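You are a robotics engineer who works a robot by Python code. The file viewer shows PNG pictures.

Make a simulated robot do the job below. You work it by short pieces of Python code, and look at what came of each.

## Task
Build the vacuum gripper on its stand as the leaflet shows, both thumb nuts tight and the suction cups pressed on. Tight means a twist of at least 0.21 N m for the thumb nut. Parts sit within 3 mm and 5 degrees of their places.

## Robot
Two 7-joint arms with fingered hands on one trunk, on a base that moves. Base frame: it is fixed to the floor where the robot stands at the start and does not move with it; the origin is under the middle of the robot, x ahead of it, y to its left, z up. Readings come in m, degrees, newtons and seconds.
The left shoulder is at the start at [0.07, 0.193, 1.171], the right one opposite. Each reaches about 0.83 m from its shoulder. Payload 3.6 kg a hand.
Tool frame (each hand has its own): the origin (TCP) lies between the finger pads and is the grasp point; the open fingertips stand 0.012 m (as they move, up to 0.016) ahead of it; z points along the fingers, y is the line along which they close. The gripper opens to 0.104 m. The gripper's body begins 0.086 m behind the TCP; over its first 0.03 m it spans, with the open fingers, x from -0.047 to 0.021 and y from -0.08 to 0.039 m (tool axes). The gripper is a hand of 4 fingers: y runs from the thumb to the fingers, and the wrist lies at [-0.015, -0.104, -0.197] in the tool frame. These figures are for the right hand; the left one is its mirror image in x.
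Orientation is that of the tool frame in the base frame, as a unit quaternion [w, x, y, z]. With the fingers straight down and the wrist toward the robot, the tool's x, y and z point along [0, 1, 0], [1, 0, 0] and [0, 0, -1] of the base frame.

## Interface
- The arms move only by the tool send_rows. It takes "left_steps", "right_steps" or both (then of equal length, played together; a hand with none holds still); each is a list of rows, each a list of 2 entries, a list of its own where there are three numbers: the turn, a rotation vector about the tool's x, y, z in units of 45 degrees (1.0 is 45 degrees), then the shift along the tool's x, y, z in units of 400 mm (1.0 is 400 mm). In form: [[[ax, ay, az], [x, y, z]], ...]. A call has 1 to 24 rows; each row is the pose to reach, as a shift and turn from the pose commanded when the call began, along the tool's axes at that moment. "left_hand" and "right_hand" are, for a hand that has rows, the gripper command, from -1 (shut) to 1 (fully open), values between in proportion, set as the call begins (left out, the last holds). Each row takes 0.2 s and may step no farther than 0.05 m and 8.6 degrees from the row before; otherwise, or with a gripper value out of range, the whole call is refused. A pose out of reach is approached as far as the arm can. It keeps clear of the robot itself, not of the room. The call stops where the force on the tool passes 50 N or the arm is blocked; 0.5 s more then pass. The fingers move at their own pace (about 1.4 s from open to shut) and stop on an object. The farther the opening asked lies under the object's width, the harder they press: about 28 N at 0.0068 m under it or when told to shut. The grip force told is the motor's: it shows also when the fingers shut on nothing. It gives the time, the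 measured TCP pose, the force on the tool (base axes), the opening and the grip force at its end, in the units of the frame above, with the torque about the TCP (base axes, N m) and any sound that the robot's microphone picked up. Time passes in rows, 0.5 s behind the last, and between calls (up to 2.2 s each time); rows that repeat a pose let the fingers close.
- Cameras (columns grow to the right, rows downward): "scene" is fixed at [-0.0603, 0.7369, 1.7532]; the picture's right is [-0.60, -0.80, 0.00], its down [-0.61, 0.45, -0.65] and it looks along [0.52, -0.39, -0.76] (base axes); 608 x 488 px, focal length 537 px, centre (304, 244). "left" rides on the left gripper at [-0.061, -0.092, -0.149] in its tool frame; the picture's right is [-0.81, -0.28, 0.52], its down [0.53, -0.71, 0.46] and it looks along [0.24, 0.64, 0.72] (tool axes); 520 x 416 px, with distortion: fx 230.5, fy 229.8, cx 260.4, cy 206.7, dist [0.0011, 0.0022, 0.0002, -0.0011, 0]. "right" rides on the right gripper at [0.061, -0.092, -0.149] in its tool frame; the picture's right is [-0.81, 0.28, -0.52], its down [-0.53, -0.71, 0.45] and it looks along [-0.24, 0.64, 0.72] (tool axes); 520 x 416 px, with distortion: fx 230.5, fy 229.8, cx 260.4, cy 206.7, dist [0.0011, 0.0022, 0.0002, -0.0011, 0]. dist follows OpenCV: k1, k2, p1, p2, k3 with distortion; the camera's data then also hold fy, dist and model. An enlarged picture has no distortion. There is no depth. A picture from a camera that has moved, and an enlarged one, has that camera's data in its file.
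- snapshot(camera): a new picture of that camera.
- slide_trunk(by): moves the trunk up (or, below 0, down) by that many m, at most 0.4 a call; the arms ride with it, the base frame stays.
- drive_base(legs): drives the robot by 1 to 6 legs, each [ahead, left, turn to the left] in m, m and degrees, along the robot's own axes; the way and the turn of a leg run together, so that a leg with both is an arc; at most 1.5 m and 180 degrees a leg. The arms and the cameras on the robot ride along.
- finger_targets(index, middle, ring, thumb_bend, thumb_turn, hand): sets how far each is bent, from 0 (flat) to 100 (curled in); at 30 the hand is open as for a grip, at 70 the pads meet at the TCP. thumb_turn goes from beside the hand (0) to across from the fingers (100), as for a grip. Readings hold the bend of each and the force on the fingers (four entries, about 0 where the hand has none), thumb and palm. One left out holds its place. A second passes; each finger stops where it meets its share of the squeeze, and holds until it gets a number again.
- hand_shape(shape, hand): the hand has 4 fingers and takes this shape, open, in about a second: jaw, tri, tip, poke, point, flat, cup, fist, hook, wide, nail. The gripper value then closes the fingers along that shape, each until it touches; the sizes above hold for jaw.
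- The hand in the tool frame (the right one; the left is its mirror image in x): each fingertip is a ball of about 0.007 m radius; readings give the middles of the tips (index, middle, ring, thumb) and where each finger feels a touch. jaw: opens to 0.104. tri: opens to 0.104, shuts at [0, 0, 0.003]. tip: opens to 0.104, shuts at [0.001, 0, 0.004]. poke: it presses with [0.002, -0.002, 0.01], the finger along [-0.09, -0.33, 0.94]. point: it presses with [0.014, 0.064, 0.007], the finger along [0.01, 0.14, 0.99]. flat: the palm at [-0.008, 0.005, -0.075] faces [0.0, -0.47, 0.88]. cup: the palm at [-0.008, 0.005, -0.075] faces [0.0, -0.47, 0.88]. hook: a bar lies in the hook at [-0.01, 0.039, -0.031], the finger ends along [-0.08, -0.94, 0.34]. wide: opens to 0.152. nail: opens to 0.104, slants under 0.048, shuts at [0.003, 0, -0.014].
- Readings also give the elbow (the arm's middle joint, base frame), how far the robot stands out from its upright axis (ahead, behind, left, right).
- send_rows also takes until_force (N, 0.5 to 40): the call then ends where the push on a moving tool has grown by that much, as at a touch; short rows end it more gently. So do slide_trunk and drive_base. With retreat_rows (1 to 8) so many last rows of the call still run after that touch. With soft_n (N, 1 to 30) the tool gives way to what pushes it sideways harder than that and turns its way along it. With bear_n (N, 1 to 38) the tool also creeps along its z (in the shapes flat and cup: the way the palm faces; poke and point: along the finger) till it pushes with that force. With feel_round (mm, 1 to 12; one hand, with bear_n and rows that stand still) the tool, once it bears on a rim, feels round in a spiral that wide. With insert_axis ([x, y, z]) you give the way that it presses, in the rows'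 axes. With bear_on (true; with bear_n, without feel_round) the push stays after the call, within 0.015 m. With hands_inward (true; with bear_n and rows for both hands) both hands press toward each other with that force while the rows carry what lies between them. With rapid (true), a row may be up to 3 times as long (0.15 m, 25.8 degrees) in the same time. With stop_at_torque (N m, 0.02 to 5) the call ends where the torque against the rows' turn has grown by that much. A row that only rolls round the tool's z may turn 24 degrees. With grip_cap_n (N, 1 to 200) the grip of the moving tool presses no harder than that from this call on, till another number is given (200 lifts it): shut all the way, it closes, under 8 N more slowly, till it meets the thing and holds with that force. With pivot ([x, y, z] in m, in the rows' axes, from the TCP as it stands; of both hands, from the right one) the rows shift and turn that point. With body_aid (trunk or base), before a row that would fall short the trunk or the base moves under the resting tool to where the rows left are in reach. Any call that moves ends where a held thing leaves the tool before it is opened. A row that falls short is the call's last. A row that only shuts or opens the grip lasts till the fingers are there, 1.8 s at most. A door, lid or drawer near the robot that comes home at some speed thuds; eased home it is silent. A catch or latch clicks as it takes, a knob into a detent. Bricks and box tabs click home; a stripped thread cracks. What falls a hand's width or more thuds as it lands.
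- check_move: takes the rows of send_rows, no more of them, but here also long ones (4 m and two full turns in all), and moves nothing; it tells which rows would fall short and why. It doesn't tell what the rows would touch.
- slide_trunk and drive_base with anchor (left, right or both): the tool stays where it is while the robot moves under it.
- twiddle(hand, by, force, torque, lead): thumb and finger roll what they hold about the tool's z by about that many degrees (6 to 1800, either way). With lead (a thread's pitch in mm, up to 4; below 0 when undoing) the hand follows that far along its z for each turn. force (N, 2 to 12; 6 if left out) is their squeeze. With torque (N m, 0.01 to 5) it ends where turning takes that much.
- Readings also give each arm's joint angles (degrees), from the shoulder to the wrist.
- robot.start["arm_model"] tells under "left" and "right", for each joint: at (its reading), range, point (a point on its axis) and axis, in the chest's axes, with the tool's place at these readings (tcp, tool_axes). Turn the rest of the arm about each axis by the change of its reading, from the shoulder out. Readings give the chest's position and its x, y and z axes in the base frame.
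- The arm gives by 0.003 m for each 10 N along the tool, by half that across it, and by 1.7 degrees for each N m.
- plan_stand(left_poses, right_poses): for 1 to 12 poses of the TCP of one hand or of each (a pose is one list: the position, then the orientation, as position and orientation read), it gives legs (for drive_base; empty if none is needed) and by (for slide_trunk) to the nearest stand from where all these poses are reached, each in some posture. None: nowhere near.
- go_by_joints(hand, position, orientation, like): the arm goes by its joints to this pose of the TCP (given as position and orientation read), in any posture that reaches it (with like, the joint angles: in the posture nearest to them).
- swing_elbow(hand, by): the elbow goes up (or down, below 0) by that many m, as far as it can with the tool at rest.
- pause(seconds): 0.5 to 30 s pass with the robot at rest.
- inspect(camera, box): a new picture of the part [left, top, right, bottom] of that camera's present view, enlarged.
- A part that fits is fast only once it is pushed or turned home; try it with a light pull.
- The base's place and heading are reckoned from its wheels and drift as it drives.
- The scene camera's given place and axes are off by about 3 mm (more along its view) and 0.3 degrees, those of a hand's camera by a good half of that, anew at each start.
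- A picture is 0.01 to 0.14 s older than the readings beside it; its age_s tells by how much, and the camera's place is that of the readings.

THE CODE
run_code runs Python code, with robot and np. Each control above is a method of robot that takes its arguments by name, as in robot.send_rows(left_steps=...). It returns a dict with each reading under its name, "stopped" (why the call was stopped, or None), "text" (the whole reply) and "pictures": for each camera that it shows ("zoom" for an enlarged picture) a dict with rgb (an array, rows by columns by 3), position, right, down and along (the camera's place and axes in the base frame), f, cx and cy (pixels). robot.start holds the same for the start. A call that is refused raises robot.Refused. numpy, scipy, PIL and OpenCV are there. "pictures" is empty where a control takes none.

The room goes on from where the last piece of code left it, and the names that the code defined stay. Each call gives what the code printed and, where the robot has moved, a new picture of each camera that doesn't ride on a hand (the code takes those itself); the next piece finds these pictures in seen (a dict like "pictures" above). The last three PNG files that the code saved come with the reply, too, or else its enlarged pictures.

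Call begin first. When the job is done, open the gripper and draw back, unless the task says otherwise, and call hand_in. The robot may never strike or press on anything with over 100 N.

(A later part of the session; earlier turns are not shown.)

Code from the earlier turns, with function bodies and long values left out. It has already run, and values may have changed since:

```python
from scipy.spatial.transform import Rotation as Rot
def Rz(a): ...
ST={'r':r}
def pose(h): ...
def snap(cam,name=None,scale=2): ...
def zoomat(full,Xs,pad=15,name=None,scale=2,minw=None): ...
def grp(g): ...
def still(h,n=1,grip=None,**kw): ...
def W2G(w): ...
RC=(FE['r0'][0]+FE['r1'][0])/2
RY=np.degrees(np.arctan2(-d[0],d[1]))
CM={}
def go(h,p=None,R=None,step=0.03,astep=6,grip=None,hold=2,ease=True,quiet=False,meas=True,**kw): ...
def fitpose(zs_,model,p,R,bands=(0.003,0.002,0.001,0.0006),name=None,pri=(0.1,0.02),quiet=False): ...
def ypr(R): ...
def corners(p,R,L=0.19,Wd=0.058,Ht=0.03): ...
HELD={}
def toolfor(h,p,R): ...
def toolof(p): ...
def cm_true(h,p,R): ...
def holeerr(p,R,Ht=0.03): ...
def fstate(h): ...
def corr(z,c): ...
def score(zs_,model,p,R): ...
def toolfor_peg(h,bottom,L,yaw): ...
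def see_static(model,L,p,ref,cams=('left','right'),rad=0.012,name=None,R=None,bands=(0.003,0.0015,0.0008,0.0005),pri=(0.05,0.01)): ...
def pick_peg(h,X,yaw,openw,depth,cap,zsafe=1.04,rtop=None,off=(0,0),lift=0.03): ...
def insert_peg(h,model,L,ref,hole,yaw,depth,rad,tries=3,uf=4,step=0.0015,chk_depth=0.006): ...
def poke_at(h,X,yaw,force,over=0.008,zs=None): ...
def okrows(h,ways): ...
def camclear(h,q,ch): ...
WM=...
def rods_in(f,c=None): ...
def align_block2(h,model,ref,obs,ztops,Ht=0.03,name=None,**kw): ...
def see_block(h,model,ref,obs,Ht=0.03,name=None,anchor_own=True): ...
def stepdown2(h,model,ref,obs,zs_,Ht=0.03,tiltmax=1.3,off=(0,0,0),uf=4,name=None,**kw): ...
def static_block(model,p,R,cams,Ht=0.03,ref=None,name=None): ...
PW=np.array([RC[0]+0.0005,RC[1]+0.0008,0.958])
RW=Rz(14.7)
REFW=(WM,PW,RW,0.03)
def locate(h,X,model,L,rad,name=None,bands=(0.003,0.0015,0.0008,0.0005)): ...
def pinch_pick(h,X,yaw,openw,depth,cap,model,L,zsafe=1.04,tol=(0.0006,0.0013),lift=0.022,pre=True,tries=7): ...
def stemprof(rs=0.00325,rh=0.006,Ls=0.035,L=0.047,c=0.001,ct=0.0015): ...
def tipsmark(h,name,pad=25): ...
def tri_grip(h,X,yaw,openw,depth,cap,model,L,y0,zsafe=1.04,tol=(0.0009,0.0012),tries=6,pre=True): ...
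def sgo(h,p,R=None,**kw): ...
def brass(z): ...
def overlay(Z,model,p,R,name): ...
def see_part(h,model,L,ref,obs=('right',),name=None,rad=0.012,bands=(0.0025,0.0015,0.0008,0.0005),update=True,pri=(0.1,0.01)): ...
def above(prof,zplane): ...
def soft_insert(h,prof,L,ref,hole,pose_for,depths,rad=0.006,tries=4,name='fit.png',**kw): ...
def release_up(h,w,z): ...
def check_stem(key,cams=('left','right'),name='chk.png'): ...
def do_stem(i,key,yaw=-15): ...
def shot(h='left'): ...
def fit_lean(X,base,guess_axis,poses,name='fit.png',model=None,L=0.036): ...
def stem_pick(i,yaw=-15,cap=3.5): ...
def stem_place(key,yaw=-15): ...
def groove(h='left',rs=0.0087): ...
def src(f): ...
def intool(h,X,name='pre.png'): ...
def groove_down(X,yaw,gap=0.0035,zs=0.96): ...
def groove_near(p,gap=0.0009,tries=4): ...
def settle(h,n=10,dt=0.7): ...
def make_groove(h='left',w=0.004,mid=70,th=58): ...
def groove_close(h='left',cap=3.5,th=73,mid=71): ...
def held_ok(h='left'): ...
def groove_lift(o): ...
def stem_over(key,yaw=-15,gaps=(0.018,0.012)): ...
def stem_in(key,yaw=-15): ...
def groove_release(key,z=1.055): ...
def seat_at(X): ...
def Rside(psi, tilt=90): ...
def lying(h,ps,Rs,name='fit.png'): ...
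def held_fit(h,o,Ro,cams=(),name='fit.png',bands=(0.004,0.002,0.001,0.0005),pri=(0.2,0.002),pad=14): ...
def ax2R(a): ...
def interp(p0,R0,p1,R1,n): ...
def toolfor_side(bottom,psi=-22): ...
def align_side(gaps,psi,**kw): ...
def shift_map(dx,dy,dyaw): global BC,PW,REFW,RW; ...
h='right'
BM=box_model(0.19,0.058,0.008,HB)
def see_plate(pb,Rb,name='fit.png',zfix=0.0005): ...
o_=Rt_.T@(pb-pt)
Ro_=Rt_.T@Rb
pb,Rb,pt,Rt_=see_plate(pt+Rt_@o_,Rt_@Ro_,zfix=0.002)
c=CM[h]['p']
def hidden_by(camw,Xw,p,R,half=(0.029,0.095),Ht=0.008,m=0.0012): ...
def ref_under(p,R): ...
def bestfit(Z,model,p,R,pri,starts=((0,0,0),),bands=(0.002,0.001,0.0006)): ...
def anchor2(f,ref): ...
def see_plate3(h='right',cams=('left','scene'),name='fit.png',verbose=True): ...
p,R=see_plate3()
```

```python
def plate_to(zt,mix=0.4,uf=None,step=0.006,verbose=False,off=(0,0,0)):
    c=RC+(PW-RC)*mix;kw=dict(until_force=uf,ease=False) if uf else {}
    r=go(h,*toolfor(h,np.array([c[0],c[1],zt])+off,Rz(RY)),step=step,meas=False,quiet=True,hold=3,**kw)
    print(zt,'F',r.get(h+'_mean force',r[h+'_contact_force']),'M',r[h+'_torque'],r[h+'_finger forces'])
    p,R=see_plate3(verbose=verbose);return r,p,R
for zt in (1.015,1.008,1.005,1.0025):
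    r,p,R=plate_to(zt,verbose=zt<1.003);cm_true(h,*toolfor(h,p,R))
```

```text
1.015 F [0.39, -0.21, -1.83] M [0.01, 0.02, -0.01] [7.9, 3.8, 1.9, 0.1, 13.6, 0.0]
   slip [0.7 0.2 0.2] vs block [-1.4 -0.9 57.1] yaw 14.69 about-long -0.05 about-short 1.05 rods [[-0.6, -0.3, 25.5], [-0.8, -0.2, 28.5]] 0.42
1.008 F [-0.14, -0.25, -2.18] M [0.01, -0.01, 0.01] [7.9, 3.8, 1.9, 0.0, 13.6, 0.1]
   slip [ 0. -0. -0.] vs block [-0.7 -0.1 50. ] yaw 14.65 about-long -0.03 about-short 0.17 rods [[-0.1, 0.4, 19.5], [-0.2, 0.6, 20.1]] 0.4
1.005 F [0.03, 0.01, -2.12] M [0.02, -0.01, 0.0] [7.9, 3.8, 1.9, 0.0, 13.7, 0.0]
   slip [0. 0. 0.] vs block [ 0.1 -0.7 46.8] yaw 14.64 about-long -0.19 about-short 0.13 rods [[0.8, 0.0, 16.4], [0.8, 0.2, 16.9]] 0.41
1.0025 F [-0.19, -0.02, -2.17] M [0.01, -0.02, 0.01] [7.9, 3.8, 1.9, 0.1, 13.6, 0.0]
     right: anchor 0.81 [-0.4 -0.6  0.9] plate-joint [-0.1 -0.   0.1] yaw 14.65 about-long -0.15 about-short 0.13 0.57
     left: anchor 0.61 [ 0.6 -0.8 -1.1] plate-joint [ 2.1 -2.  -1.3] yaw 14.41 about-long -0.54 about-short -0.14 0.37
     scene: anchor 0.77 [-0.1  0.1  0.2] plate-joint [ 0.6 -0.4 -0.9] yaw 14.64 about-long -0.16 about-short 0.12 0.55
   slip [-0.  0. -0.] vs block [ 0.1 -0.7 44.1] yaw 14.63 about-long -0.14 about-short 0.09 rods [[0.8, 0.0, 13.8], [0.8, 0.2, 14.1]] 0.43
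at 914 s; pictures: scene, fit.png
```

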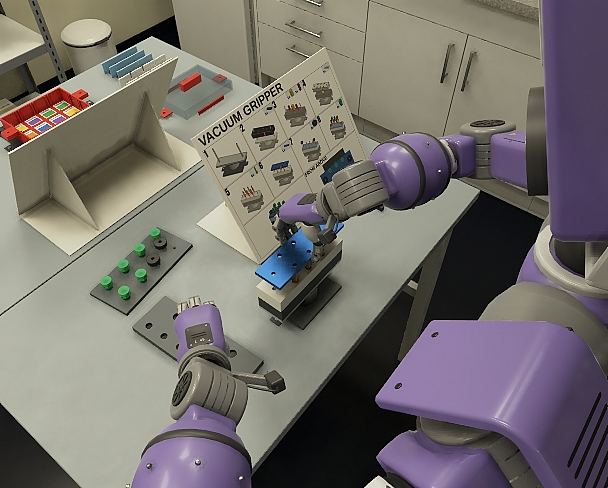

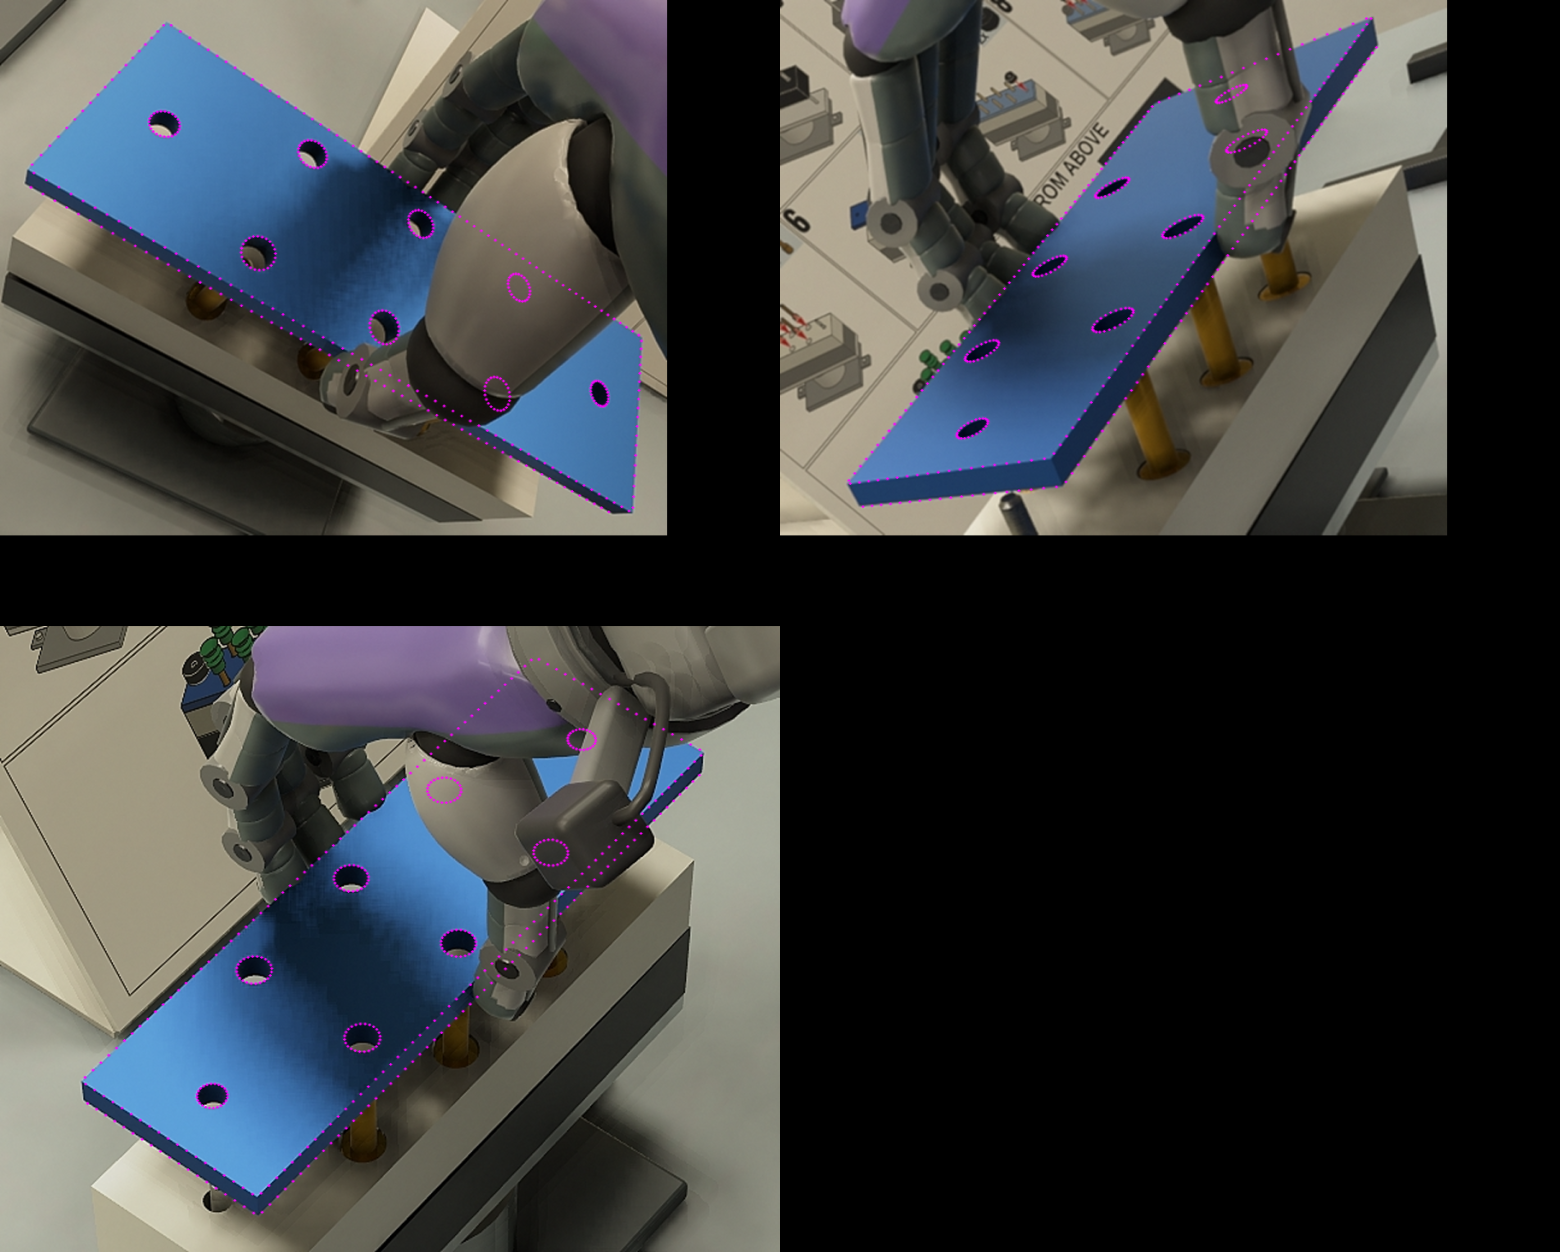

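```python
def plate_steps(zs_,mix,uf=3):
    for zt in zs_:
        r,p,R=plate_to(zt,mix=mix,uf=uf,step=0.0015)
        F=r.get(h+'_mean force',r[h+'_contact_force'])
        if r['stopped'] or abs(np.degrees(np.arcsin(R[2,1])))>0.9 or F[2]>0: return False
        if np.linalg.norm(F[:2])<0.9 and F[2]<-1.5: cm_true(h,*toolfor(h,p,R))
    return True
print(plate_steps([0.9975,0.994,0.990],0.3))
```

```text
0.9975 F [0.09, -0.02, -1.95] M [0.0, 0.02, -0.01] [7.9, 3.8, 1.9, 0.1, 13.5, 0.0]
   slip [ 0. -0.  0.] vs block [-0.3 -1.4 40.4] yaw 14.65 about-long -0.17 about-short 0.14 rods [[0.6, -0.7, 10.0], [0.5, -0.5, 10.5]] 0.44
0.994 F [0.08, 0.53, -2.29] M [0.03, 0.02, 0.0] [8.1, 3.5, 1.5, 0.0, 13.1, 0.0]
   slip [-0.  -0.  -1.2] vs block [-0.8 -0.5 35.9] yaw 13.38 about-long -0.28 about-short 0.05 rods [[-1.7, -0.4, 5.6], [1.6, 0.7, 5.9]] 0.43
0.99 F [-0.1, -0.25, -2.27] M [0.03, 0.04, 0.0] [8.0, 3.9, 2.0, 0.0, 14.2, 0.0]
   slip [-0.   0.3  0.6] vs block [-0.9 -1.2 31.3] yaw 15.14 about-long 0.07 about-short 0.18 rods [[0.6, -0.5, 0.9], [-0.8, -0.7, 1.5]] 0.4
True
at 918 s; pictures: scene, fit.png
```

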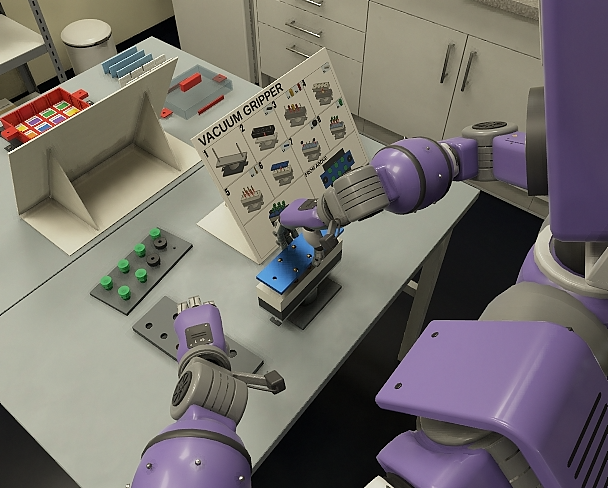

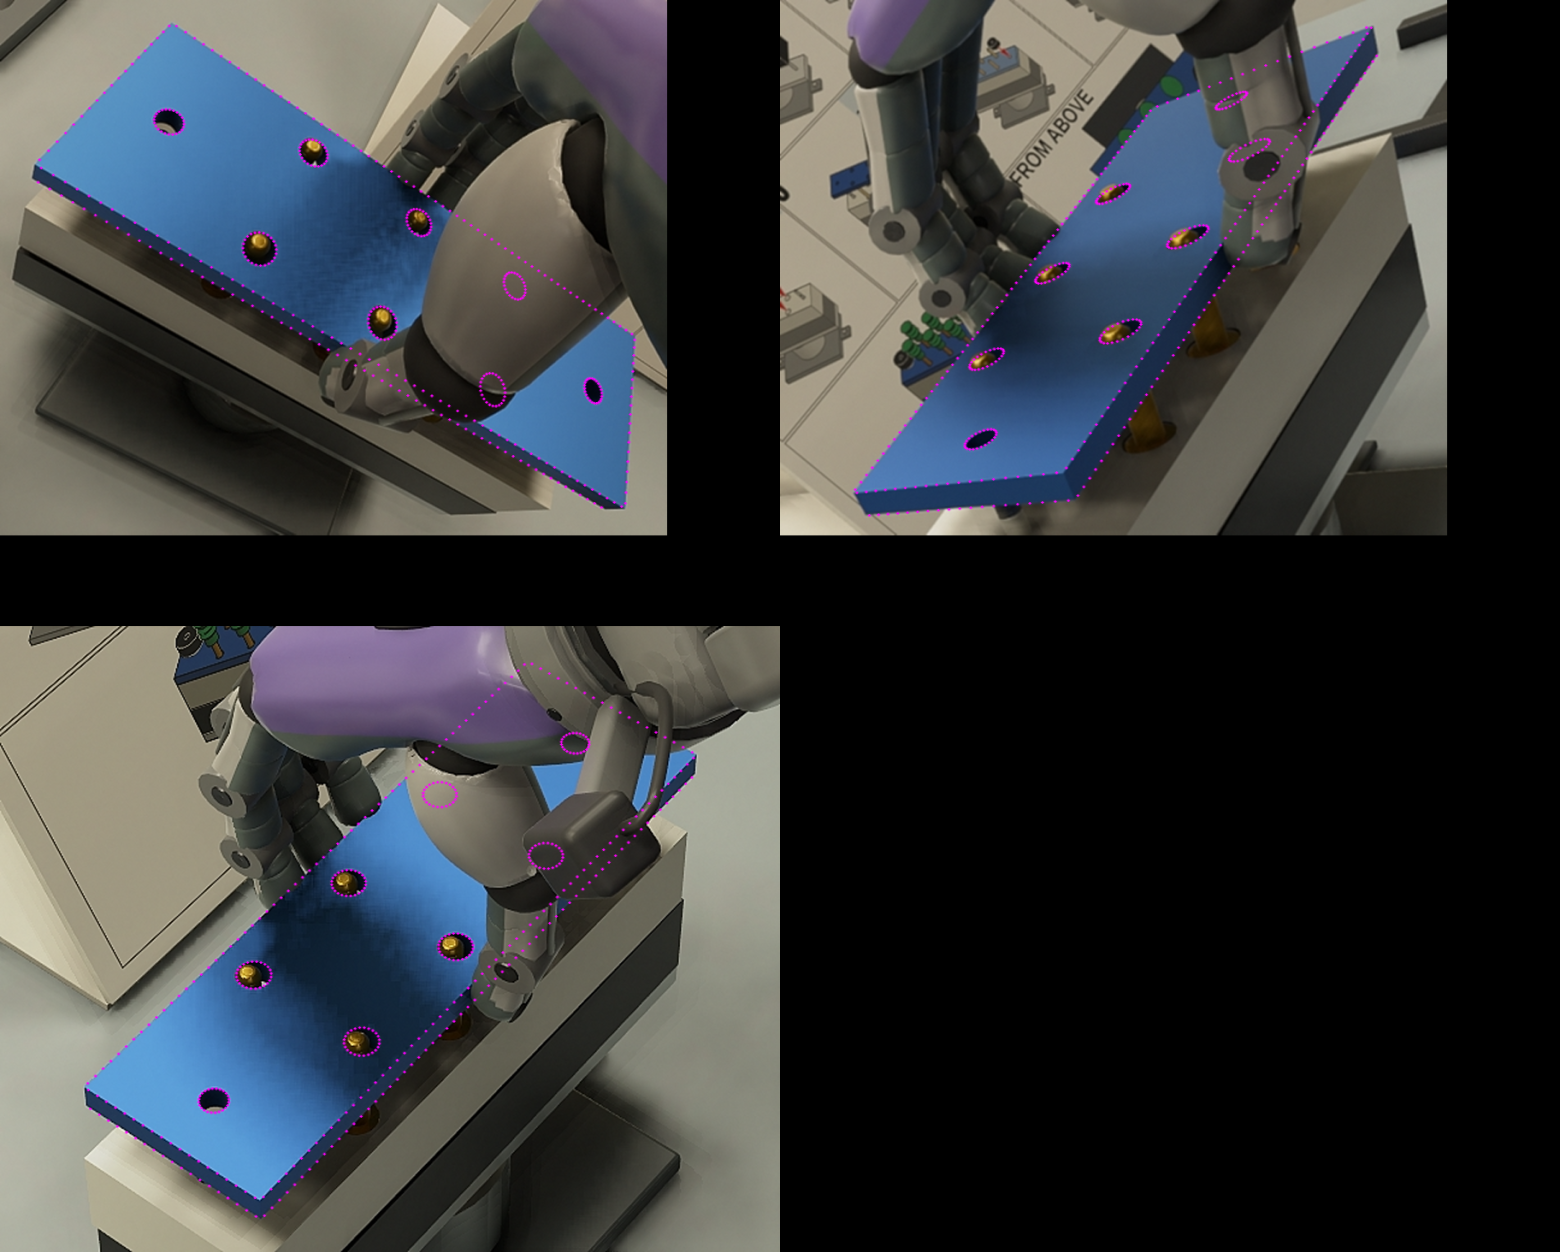

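```python
print(plate_steps([0.9865,0.9835,0.980,0.977],0.3))
```

```text
0.9865 F [0.42, -0.16, -1.99] M [0.05, -0.02, -0.03] [7.8, 4.0, 2.3, 0.1, 13.9, 0.1]
   slip [0.2 0.1 0.8] vs block [-0.8 -0.  28.5] yaw 15.37 about-long -0.05 about-short 0.33 rods [[0.7, 0.8, -2.1], [-1.2, 0.5, -1.1]] 0.41
0.9835 F [-0.09, -0.19, -2.36] M [0.02, -0.01, 0.02] [7.7, 3.9, 2.3, 0.0, 14.0, 0.0]
   slip [ 0.  -0.1  0. ] vs block [-1.2 -0.6 25.6] yaw 14.93 about-long -0.32 about-short 0.02 rods [[-0.1, -0.1, -4.6], [-0.9, -0.1, -4.4]] 0.37
0.98 F [-0.08, -0.34, -2.14] M [-0.03, 0.03, 0.0] [7.8, 3.8, 2.0, 0.1, 13.9, 0.0]
   slip [ 0.   0.  -0.2] vs block [-0.2  0.1 22.5] yaw 14.70 about-long -0.34 about-short -0.01 rods [[0.4, 0.8, -7.7], [0.2, 0.9, -7.7]] 0.43
0.977 F [0.11, 0.25, -2.13] M [0.01, -0.04, 0.0] [7.9, 3.8, 2.1, 0.1, 13.8, 0.0]
   slip [-0. -0. -0.] vs block [-0.8 -0.4 19.1] yaw 14.71 about-long -0.34 about-short 0.01 rods [[0.0, 0.1, -11.1], [-0.2, 0.3, -11.0]] 0.41
True
at 924 s; pictures: scene, fit.png
```

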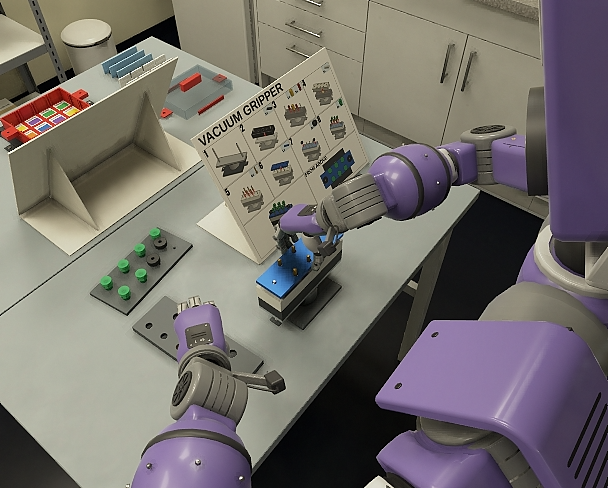

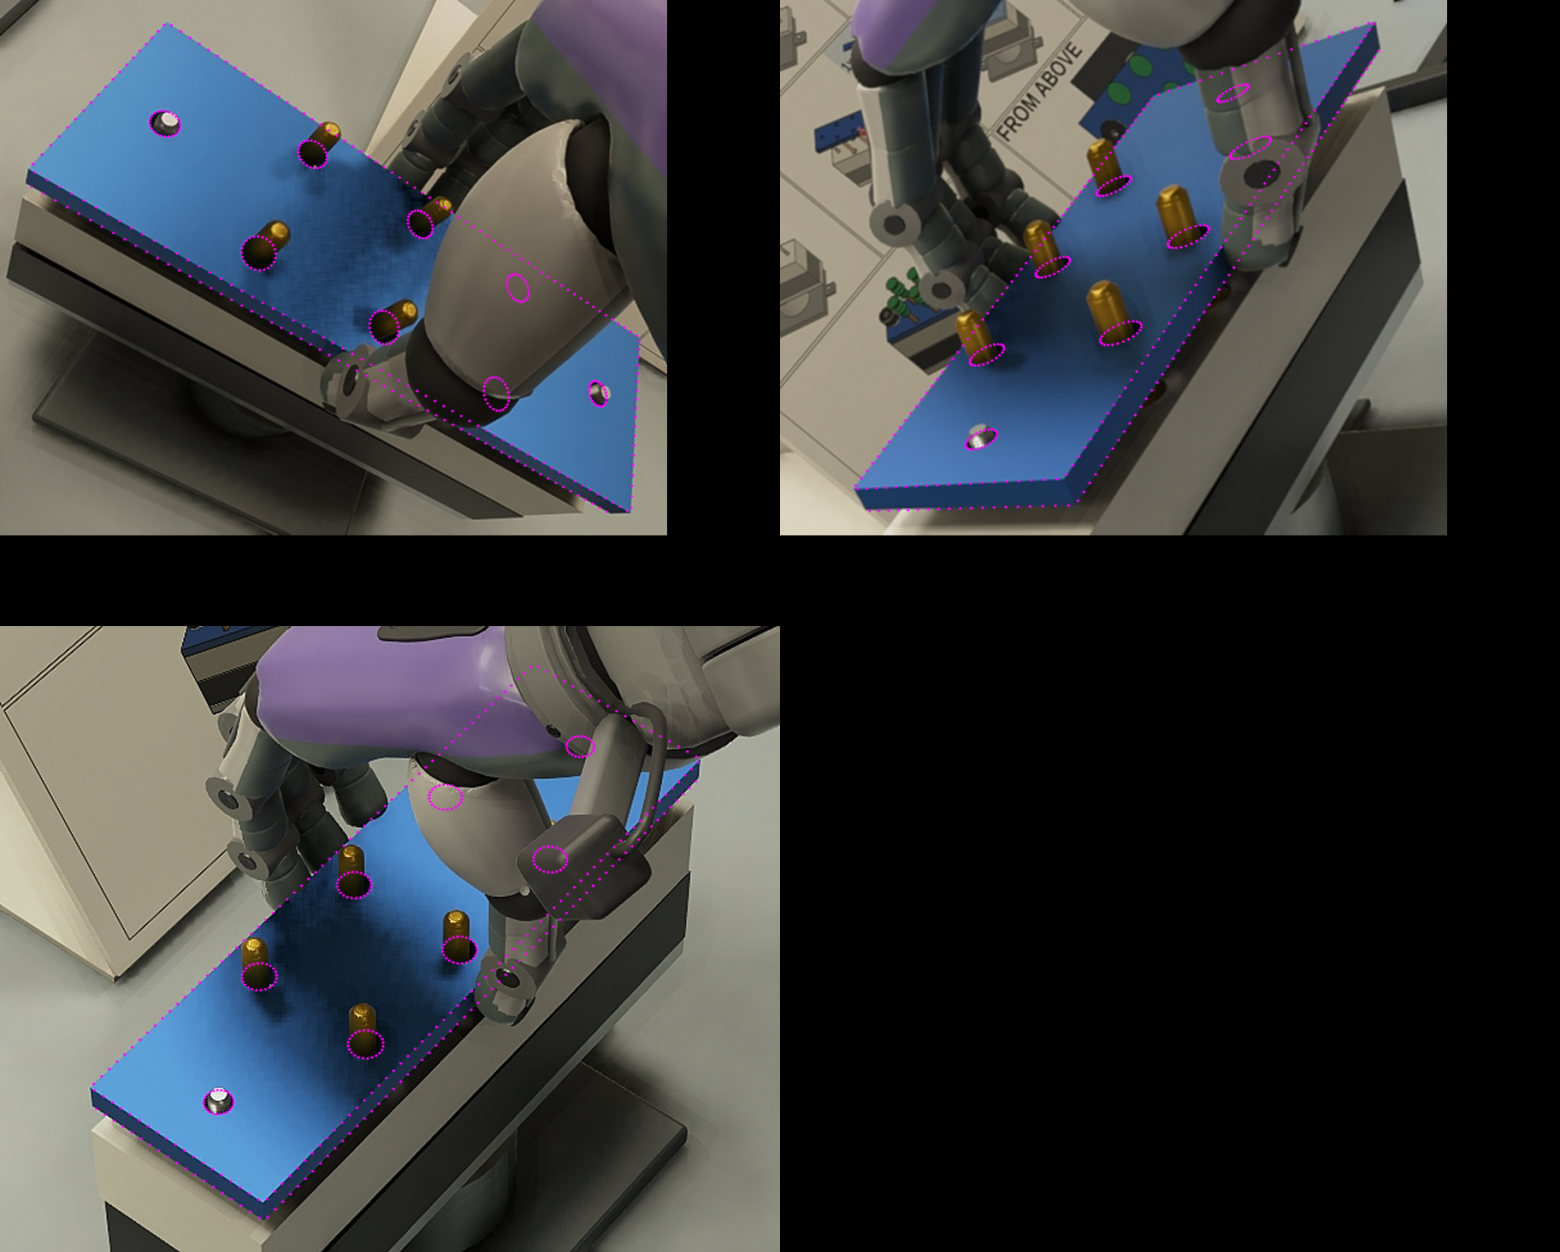

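```python
print(plate_steps([0.9745,0.972,0.9695,0.967],0.25))
```

```text
0.9745 F [-0.02, -0.38, -2.12] M [-0.04, 0.04, 0.0] [8.1, 3.6, 1.6, 0.1, 13.4, 0.0]
   slip [ 0.1 -0.  -0.6] vs block [-0.6 -0.2 16.3] yaw 14.13 about-long -0.39 about-short 0.08 rods [[-0.6, 0.2, -14.0], [0.7, 0.8, -13.7]] 0.43
right [0.4463 0.3583 0.9725] d=[-0.7  1.1  0.8] 0.7deg F=[-0.1, 1.1, -2.2] M=[-0.01, 0.02, 0.04] w=0.0508 gf=13.9 q=[61, 36, -70, 120, -156, 89, -108] STOP: stopped in row 3 (right hand): the force on the tool changed by as much as was asked; the commanded pose now lies on the row's line, as far along as the tool got
0.972 F [-0.1, 1.1, -2.2] M [-0.01, 0.02, 0.04] [7.7, 3.8, 1.9, 0.0, 13.5, 0.1]
   slip [-0.1 -0.1 -0.1] vs block [-0.6 -0.2 15.9] yaw 14.00 about-long -0.54 about-short -0.04 rods [[-0.8, 0.1, -14.2], [0.9, 0.7, -14.2]] 0.41
False
at 926 s; pictures: scene, fit.png
```

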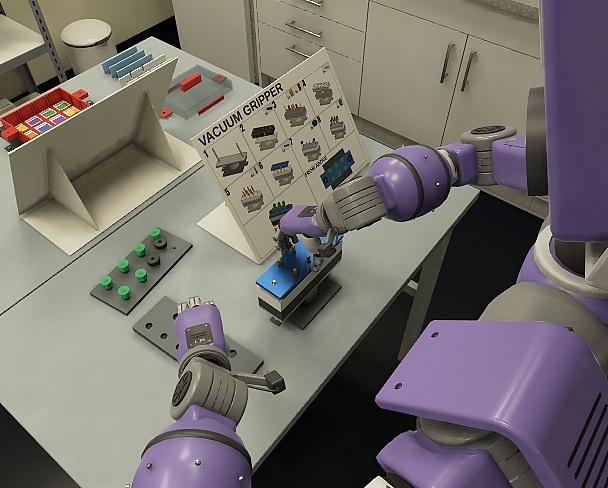

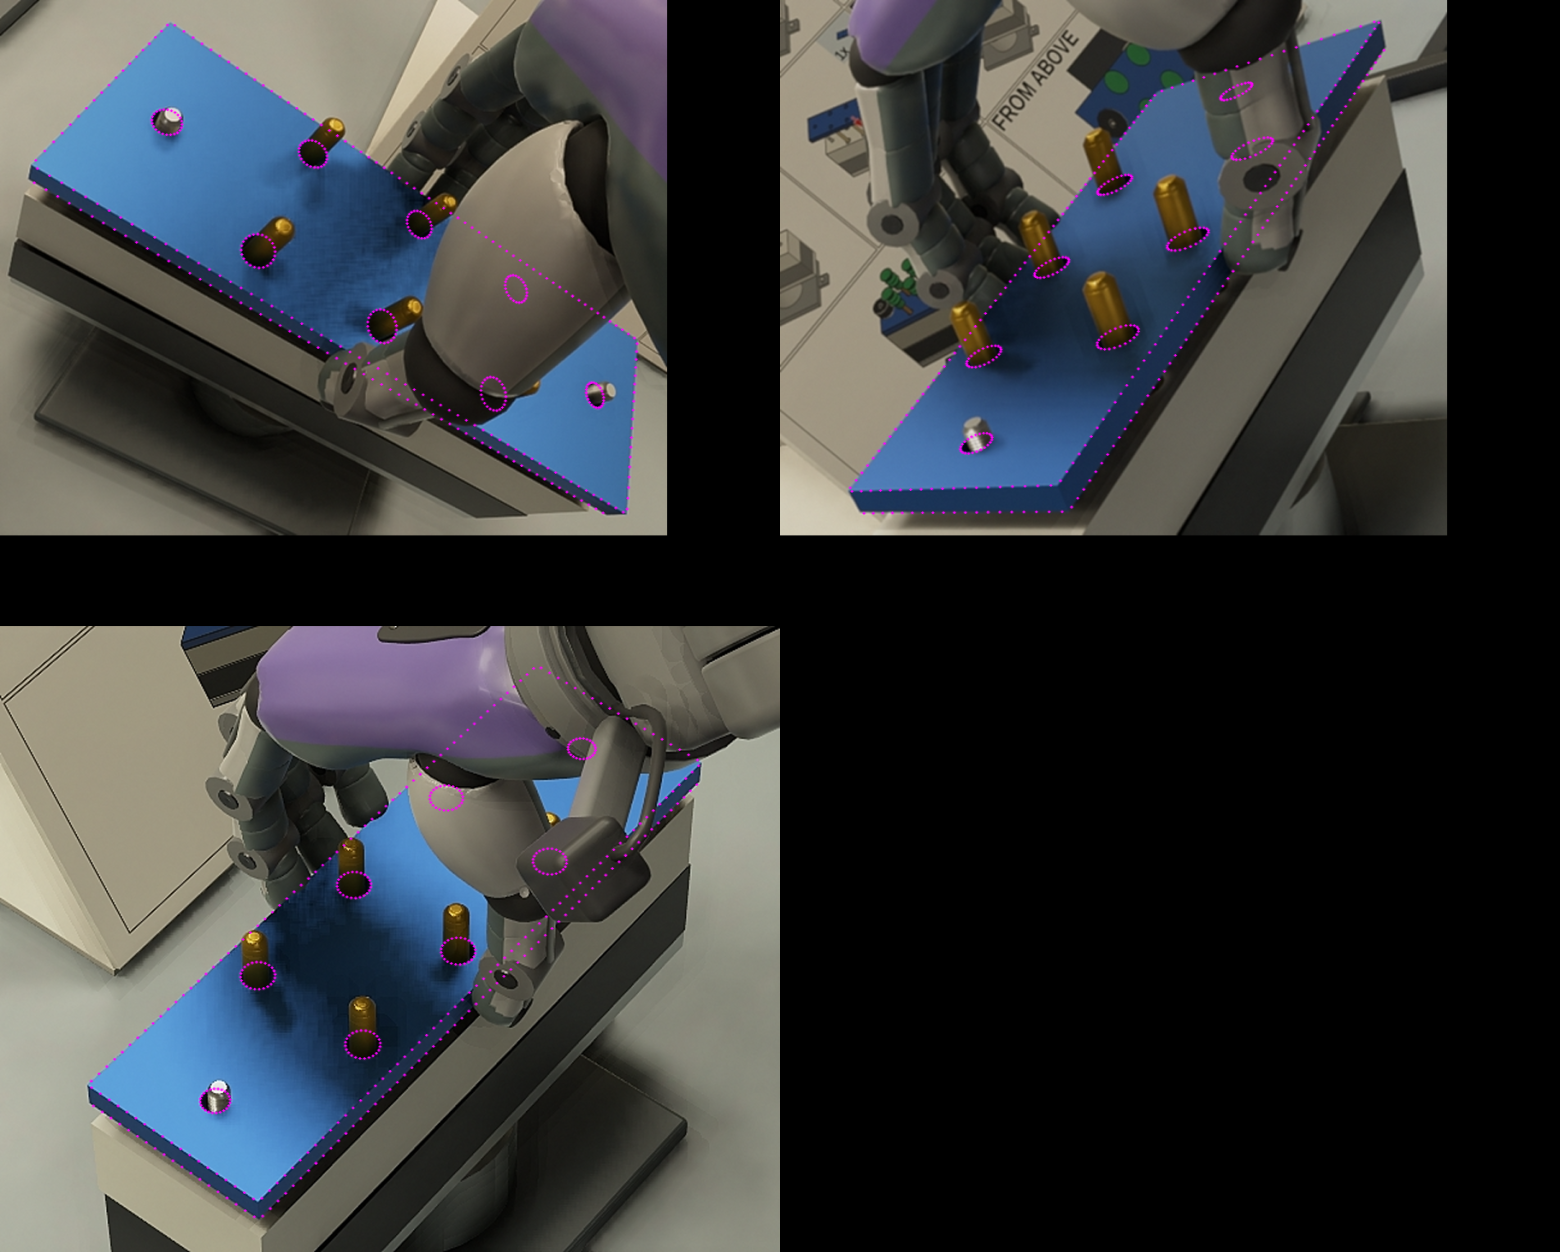

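```python
for zt in (0.977,0.9752):
    r,p,R=plate_to(zt,mix=0.2,step=0.002);cm_true(h,*toolfor(h,p,R))
e=np.array(holeerr(p,R,0.008))[:,:2]
if np.linalg.norm(e,axis=1).max()<0.75: print(plate_steps([0.972,0.9695,0.967],0.2))
```

```text
0.977 F [-0.14, 0.68, -1.97] M [0.0, 0.02, 0.02] [7.5, 3.9, 2.0, 0.0, 13.5, 0.1]
   slip [0.  0.  0.2] vs block [ 0.4 -1.3 19.8] yaw 14.72 about-long -0.48 about-short 0.05 rods [[1.5, -0.4, -10.5], [1.2, -0.3, -10.3]] 0.45
0.9752 F [-0.32, 0.08, -2.23] M [-0.02, -0.01, 0.03] [7.5, 3.9, 2.1, 0.1, 13.5, 0.1]
   slip [-0. -0.  0.] vs block [-0.5 -0.7 17.4] yaw 14.71 about-long 0.20 about-short 0.07 rods [[0.3, -0.1, -12.8], [0.0, 0.1, -12.6]] 0.43
0.972 F [-0.03, 0.05, -2.2] M [0.03, -0.01, 0.03] [7.7, 3.9, 2.2, 0.0, 13.5, 0.0]
   slip [ 0.  0. -0.] vs block [-0.9 -1.1 14. ] yaw 14.69 about-long 0.16 about-short 0.08 rods [[-0.0, -0.6, -16.3], [-0.2, -0.4, -16.0]] 0.41
0.9695 F [-0.34, -0.06, -2.29] M [0.04, -0.04, 0.01] [7.8, 3.8, 2.2, 0.0, 13.7, 0.0]
   slip [-0. -0.  0.] vs block [-0.9 -1.  11.2] yaw 14.73 about-long 0.33 about-short 0.14 rods [[-0.1, -0.5, -19.2], [-0.3, -0.3, -18.7]] 0.38
0.967 F [-0.01, 0.23, -2.04] M [-0.02, 0.01, 0.03] [7.7, 4.0, 2.1, 0.0, 13.6, 0.0]
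   slip [-0.1  0.  -0. ] vs block [-0.6 -1.1  8.5] yaw 14.72 about-long 0.56 about-short 0.09 rods [[0.3, -0.5, -21.9], [-0.0, -0.4, -21.5]] 0.41
True
at 932 s; pictures: scene, fit.png
```

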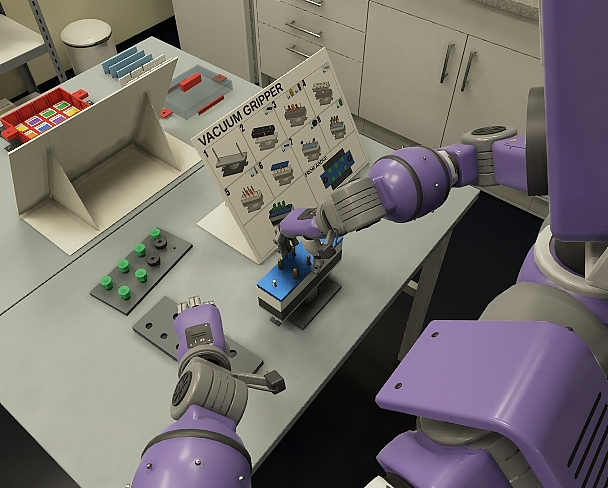

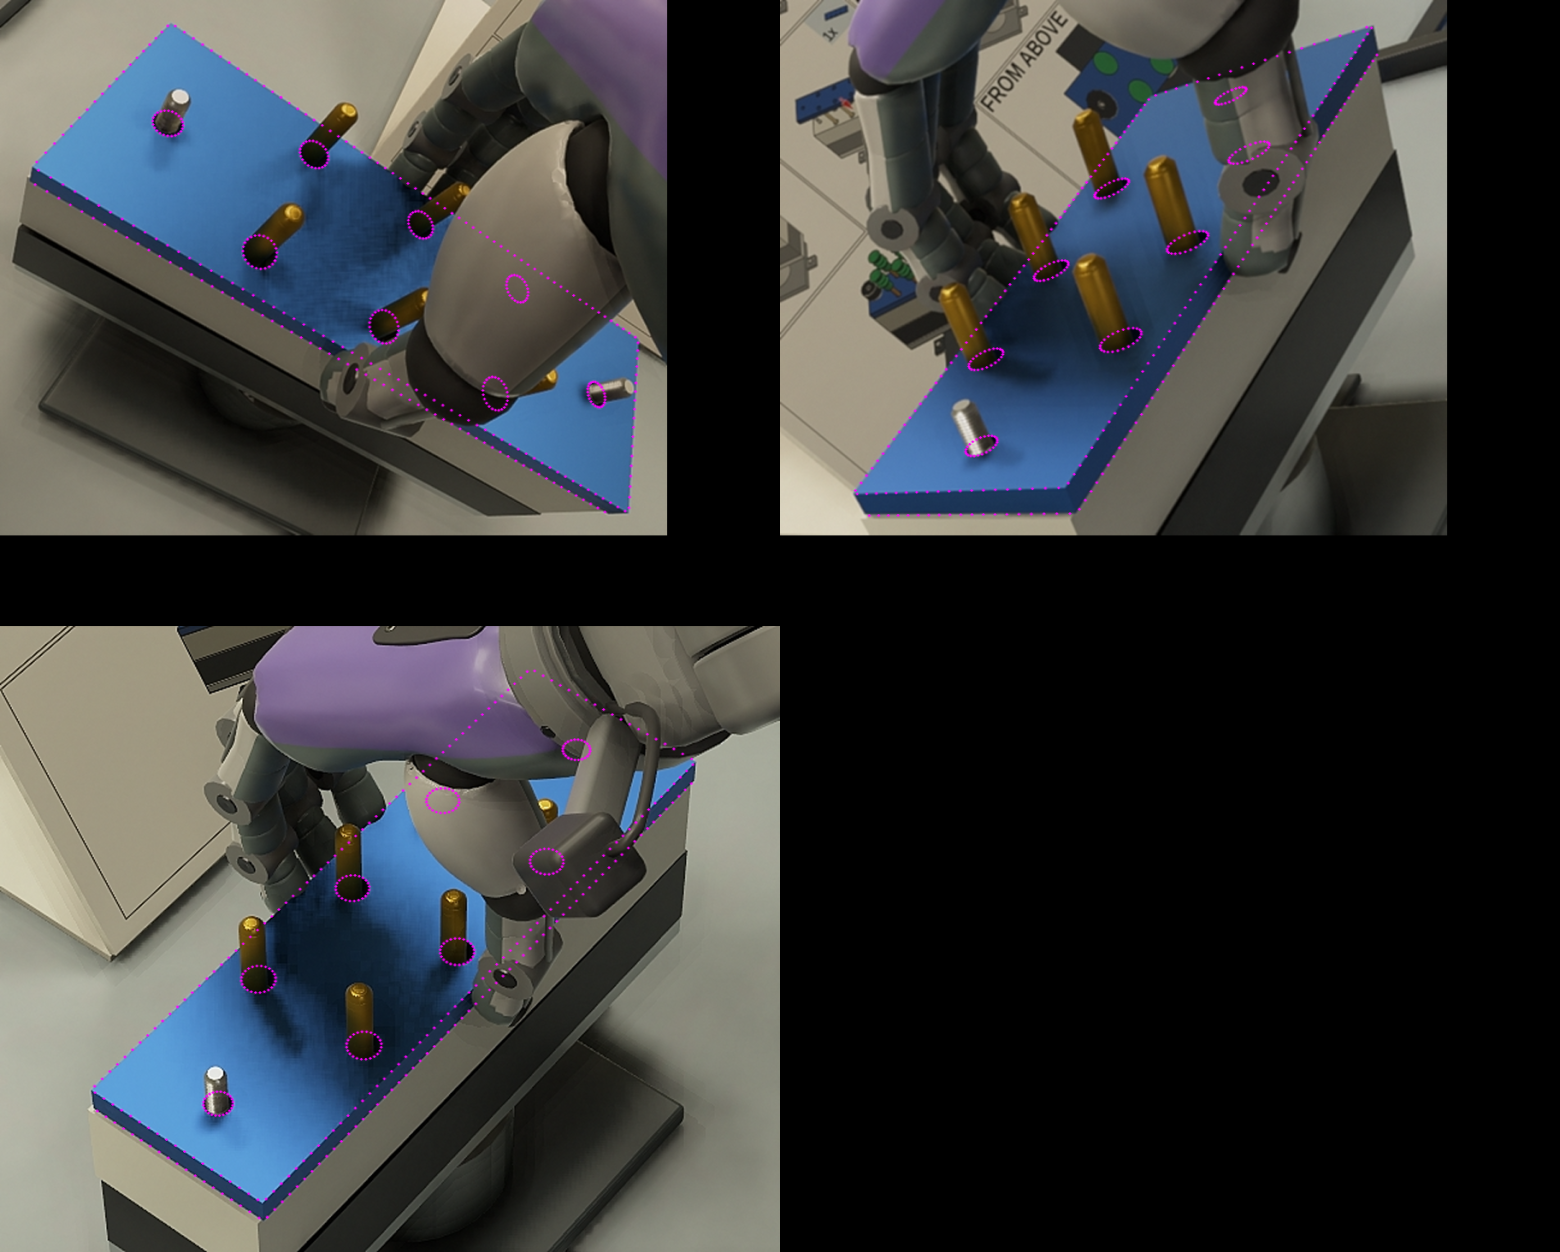

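```python
r=go(h,CM[h]['p']+[0,0,-0.0014],None,step=0.0007,ease=False,until_force=2.5,meas=False);fstate(h)
still(h,3,W2G(0.078));settle(h);fstate(h)
c=CM[h]['p'];go(h,c+[0,0,0.03],None,step=0.008,quiet=True,hold=0,meas=False);go(h,(c[0],c[1],1.045),None,step=0.02,quiet=True)
r=sgo(h,(0.47,0.22,1.045),20)
pP=np.array([RC[0],RC[1],0.966]);ref=ref_under(pP,Rz(RY));Z=[]
for cam in('right','left','scene'):
    fo=snap(cam);c,sa,da=anchor2(fo,ref);Z.append(corr(zoomat(fo,corners(pP,Rz(RY),Ht=0.008),pad=5),c));print(cam,round(sa,2),da*1000)
PP,RP=fitpose(Z,BM,pP,Rz(RY),pri=(0.005,0.002),bands=(0.0015,0.001,0.0006));overlay(Z,BM,PP,RP,'fit.png');print((RW.T@(PP-PW)*1000).round(1),ypr(RP),holeerr(PP,RP,0.008))
```

```text
right [0.4465 0.3572 0.9654] d=[-0.5  0.   0.1] 0.2deg F=[0.28, -0.51, -1.31] M=[-0.01, -0.06, 0.0] w=0.0508 gf=14.1 q=[60, 36, -70, 119, -156, 87, -108]
  w 0.0508 gf 14.1 [7.7, 4.0, 2.1, 0.0, 13.6, 0.0] [[0.0063, 0.033, 0.0048], [-0.0109, 0.0324, 0.0047], [-0.0284, 0.0326, 0.0004], [-0.0001, -0.0357, 0.0032]] F [0.28, -0.51, -1.31] []
  w 0.0787 gf 0.0 [0.1, 0.0, 0.0, 0.0, 0.0, 0.0] [[0.0057, 0.0468, 0.0047], [-0.0109, 0.0464, 0.0035], [-0.0277, 0.0471, -0.0002], [-0.0004, -0.0475, 0.0032]] F [-0.03, 0.44, -0.18] []
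right [0.4729 0.2194 1.0467] d=[ 2.9 -0.6  1.7] 0.4deg F=[0.49, -0.05, -0.11] M=[0.0, -0.02, 0.06] w=0.0787 gf=0.1 q=[61, 64, -56, 129, -134, 76, -123]
right 0.78 [ 0.2111 -0.248   0.045 ]
left 0.95 [-0.0019 -0.2972 -0.3817]
scene 0.87 [-0.1554  0.0891  0.2602]
fit: 940/1244 inliers, rms 0.078 mm
[-0.9 -0.4  8.3] yaw 14.70 about-long 0.17 about-short -0.00 [[-0.2, 0.1, -21.9], [-0.4, 0.3, -21.8]]
at 941 s; pictures: scene, fit.png
```

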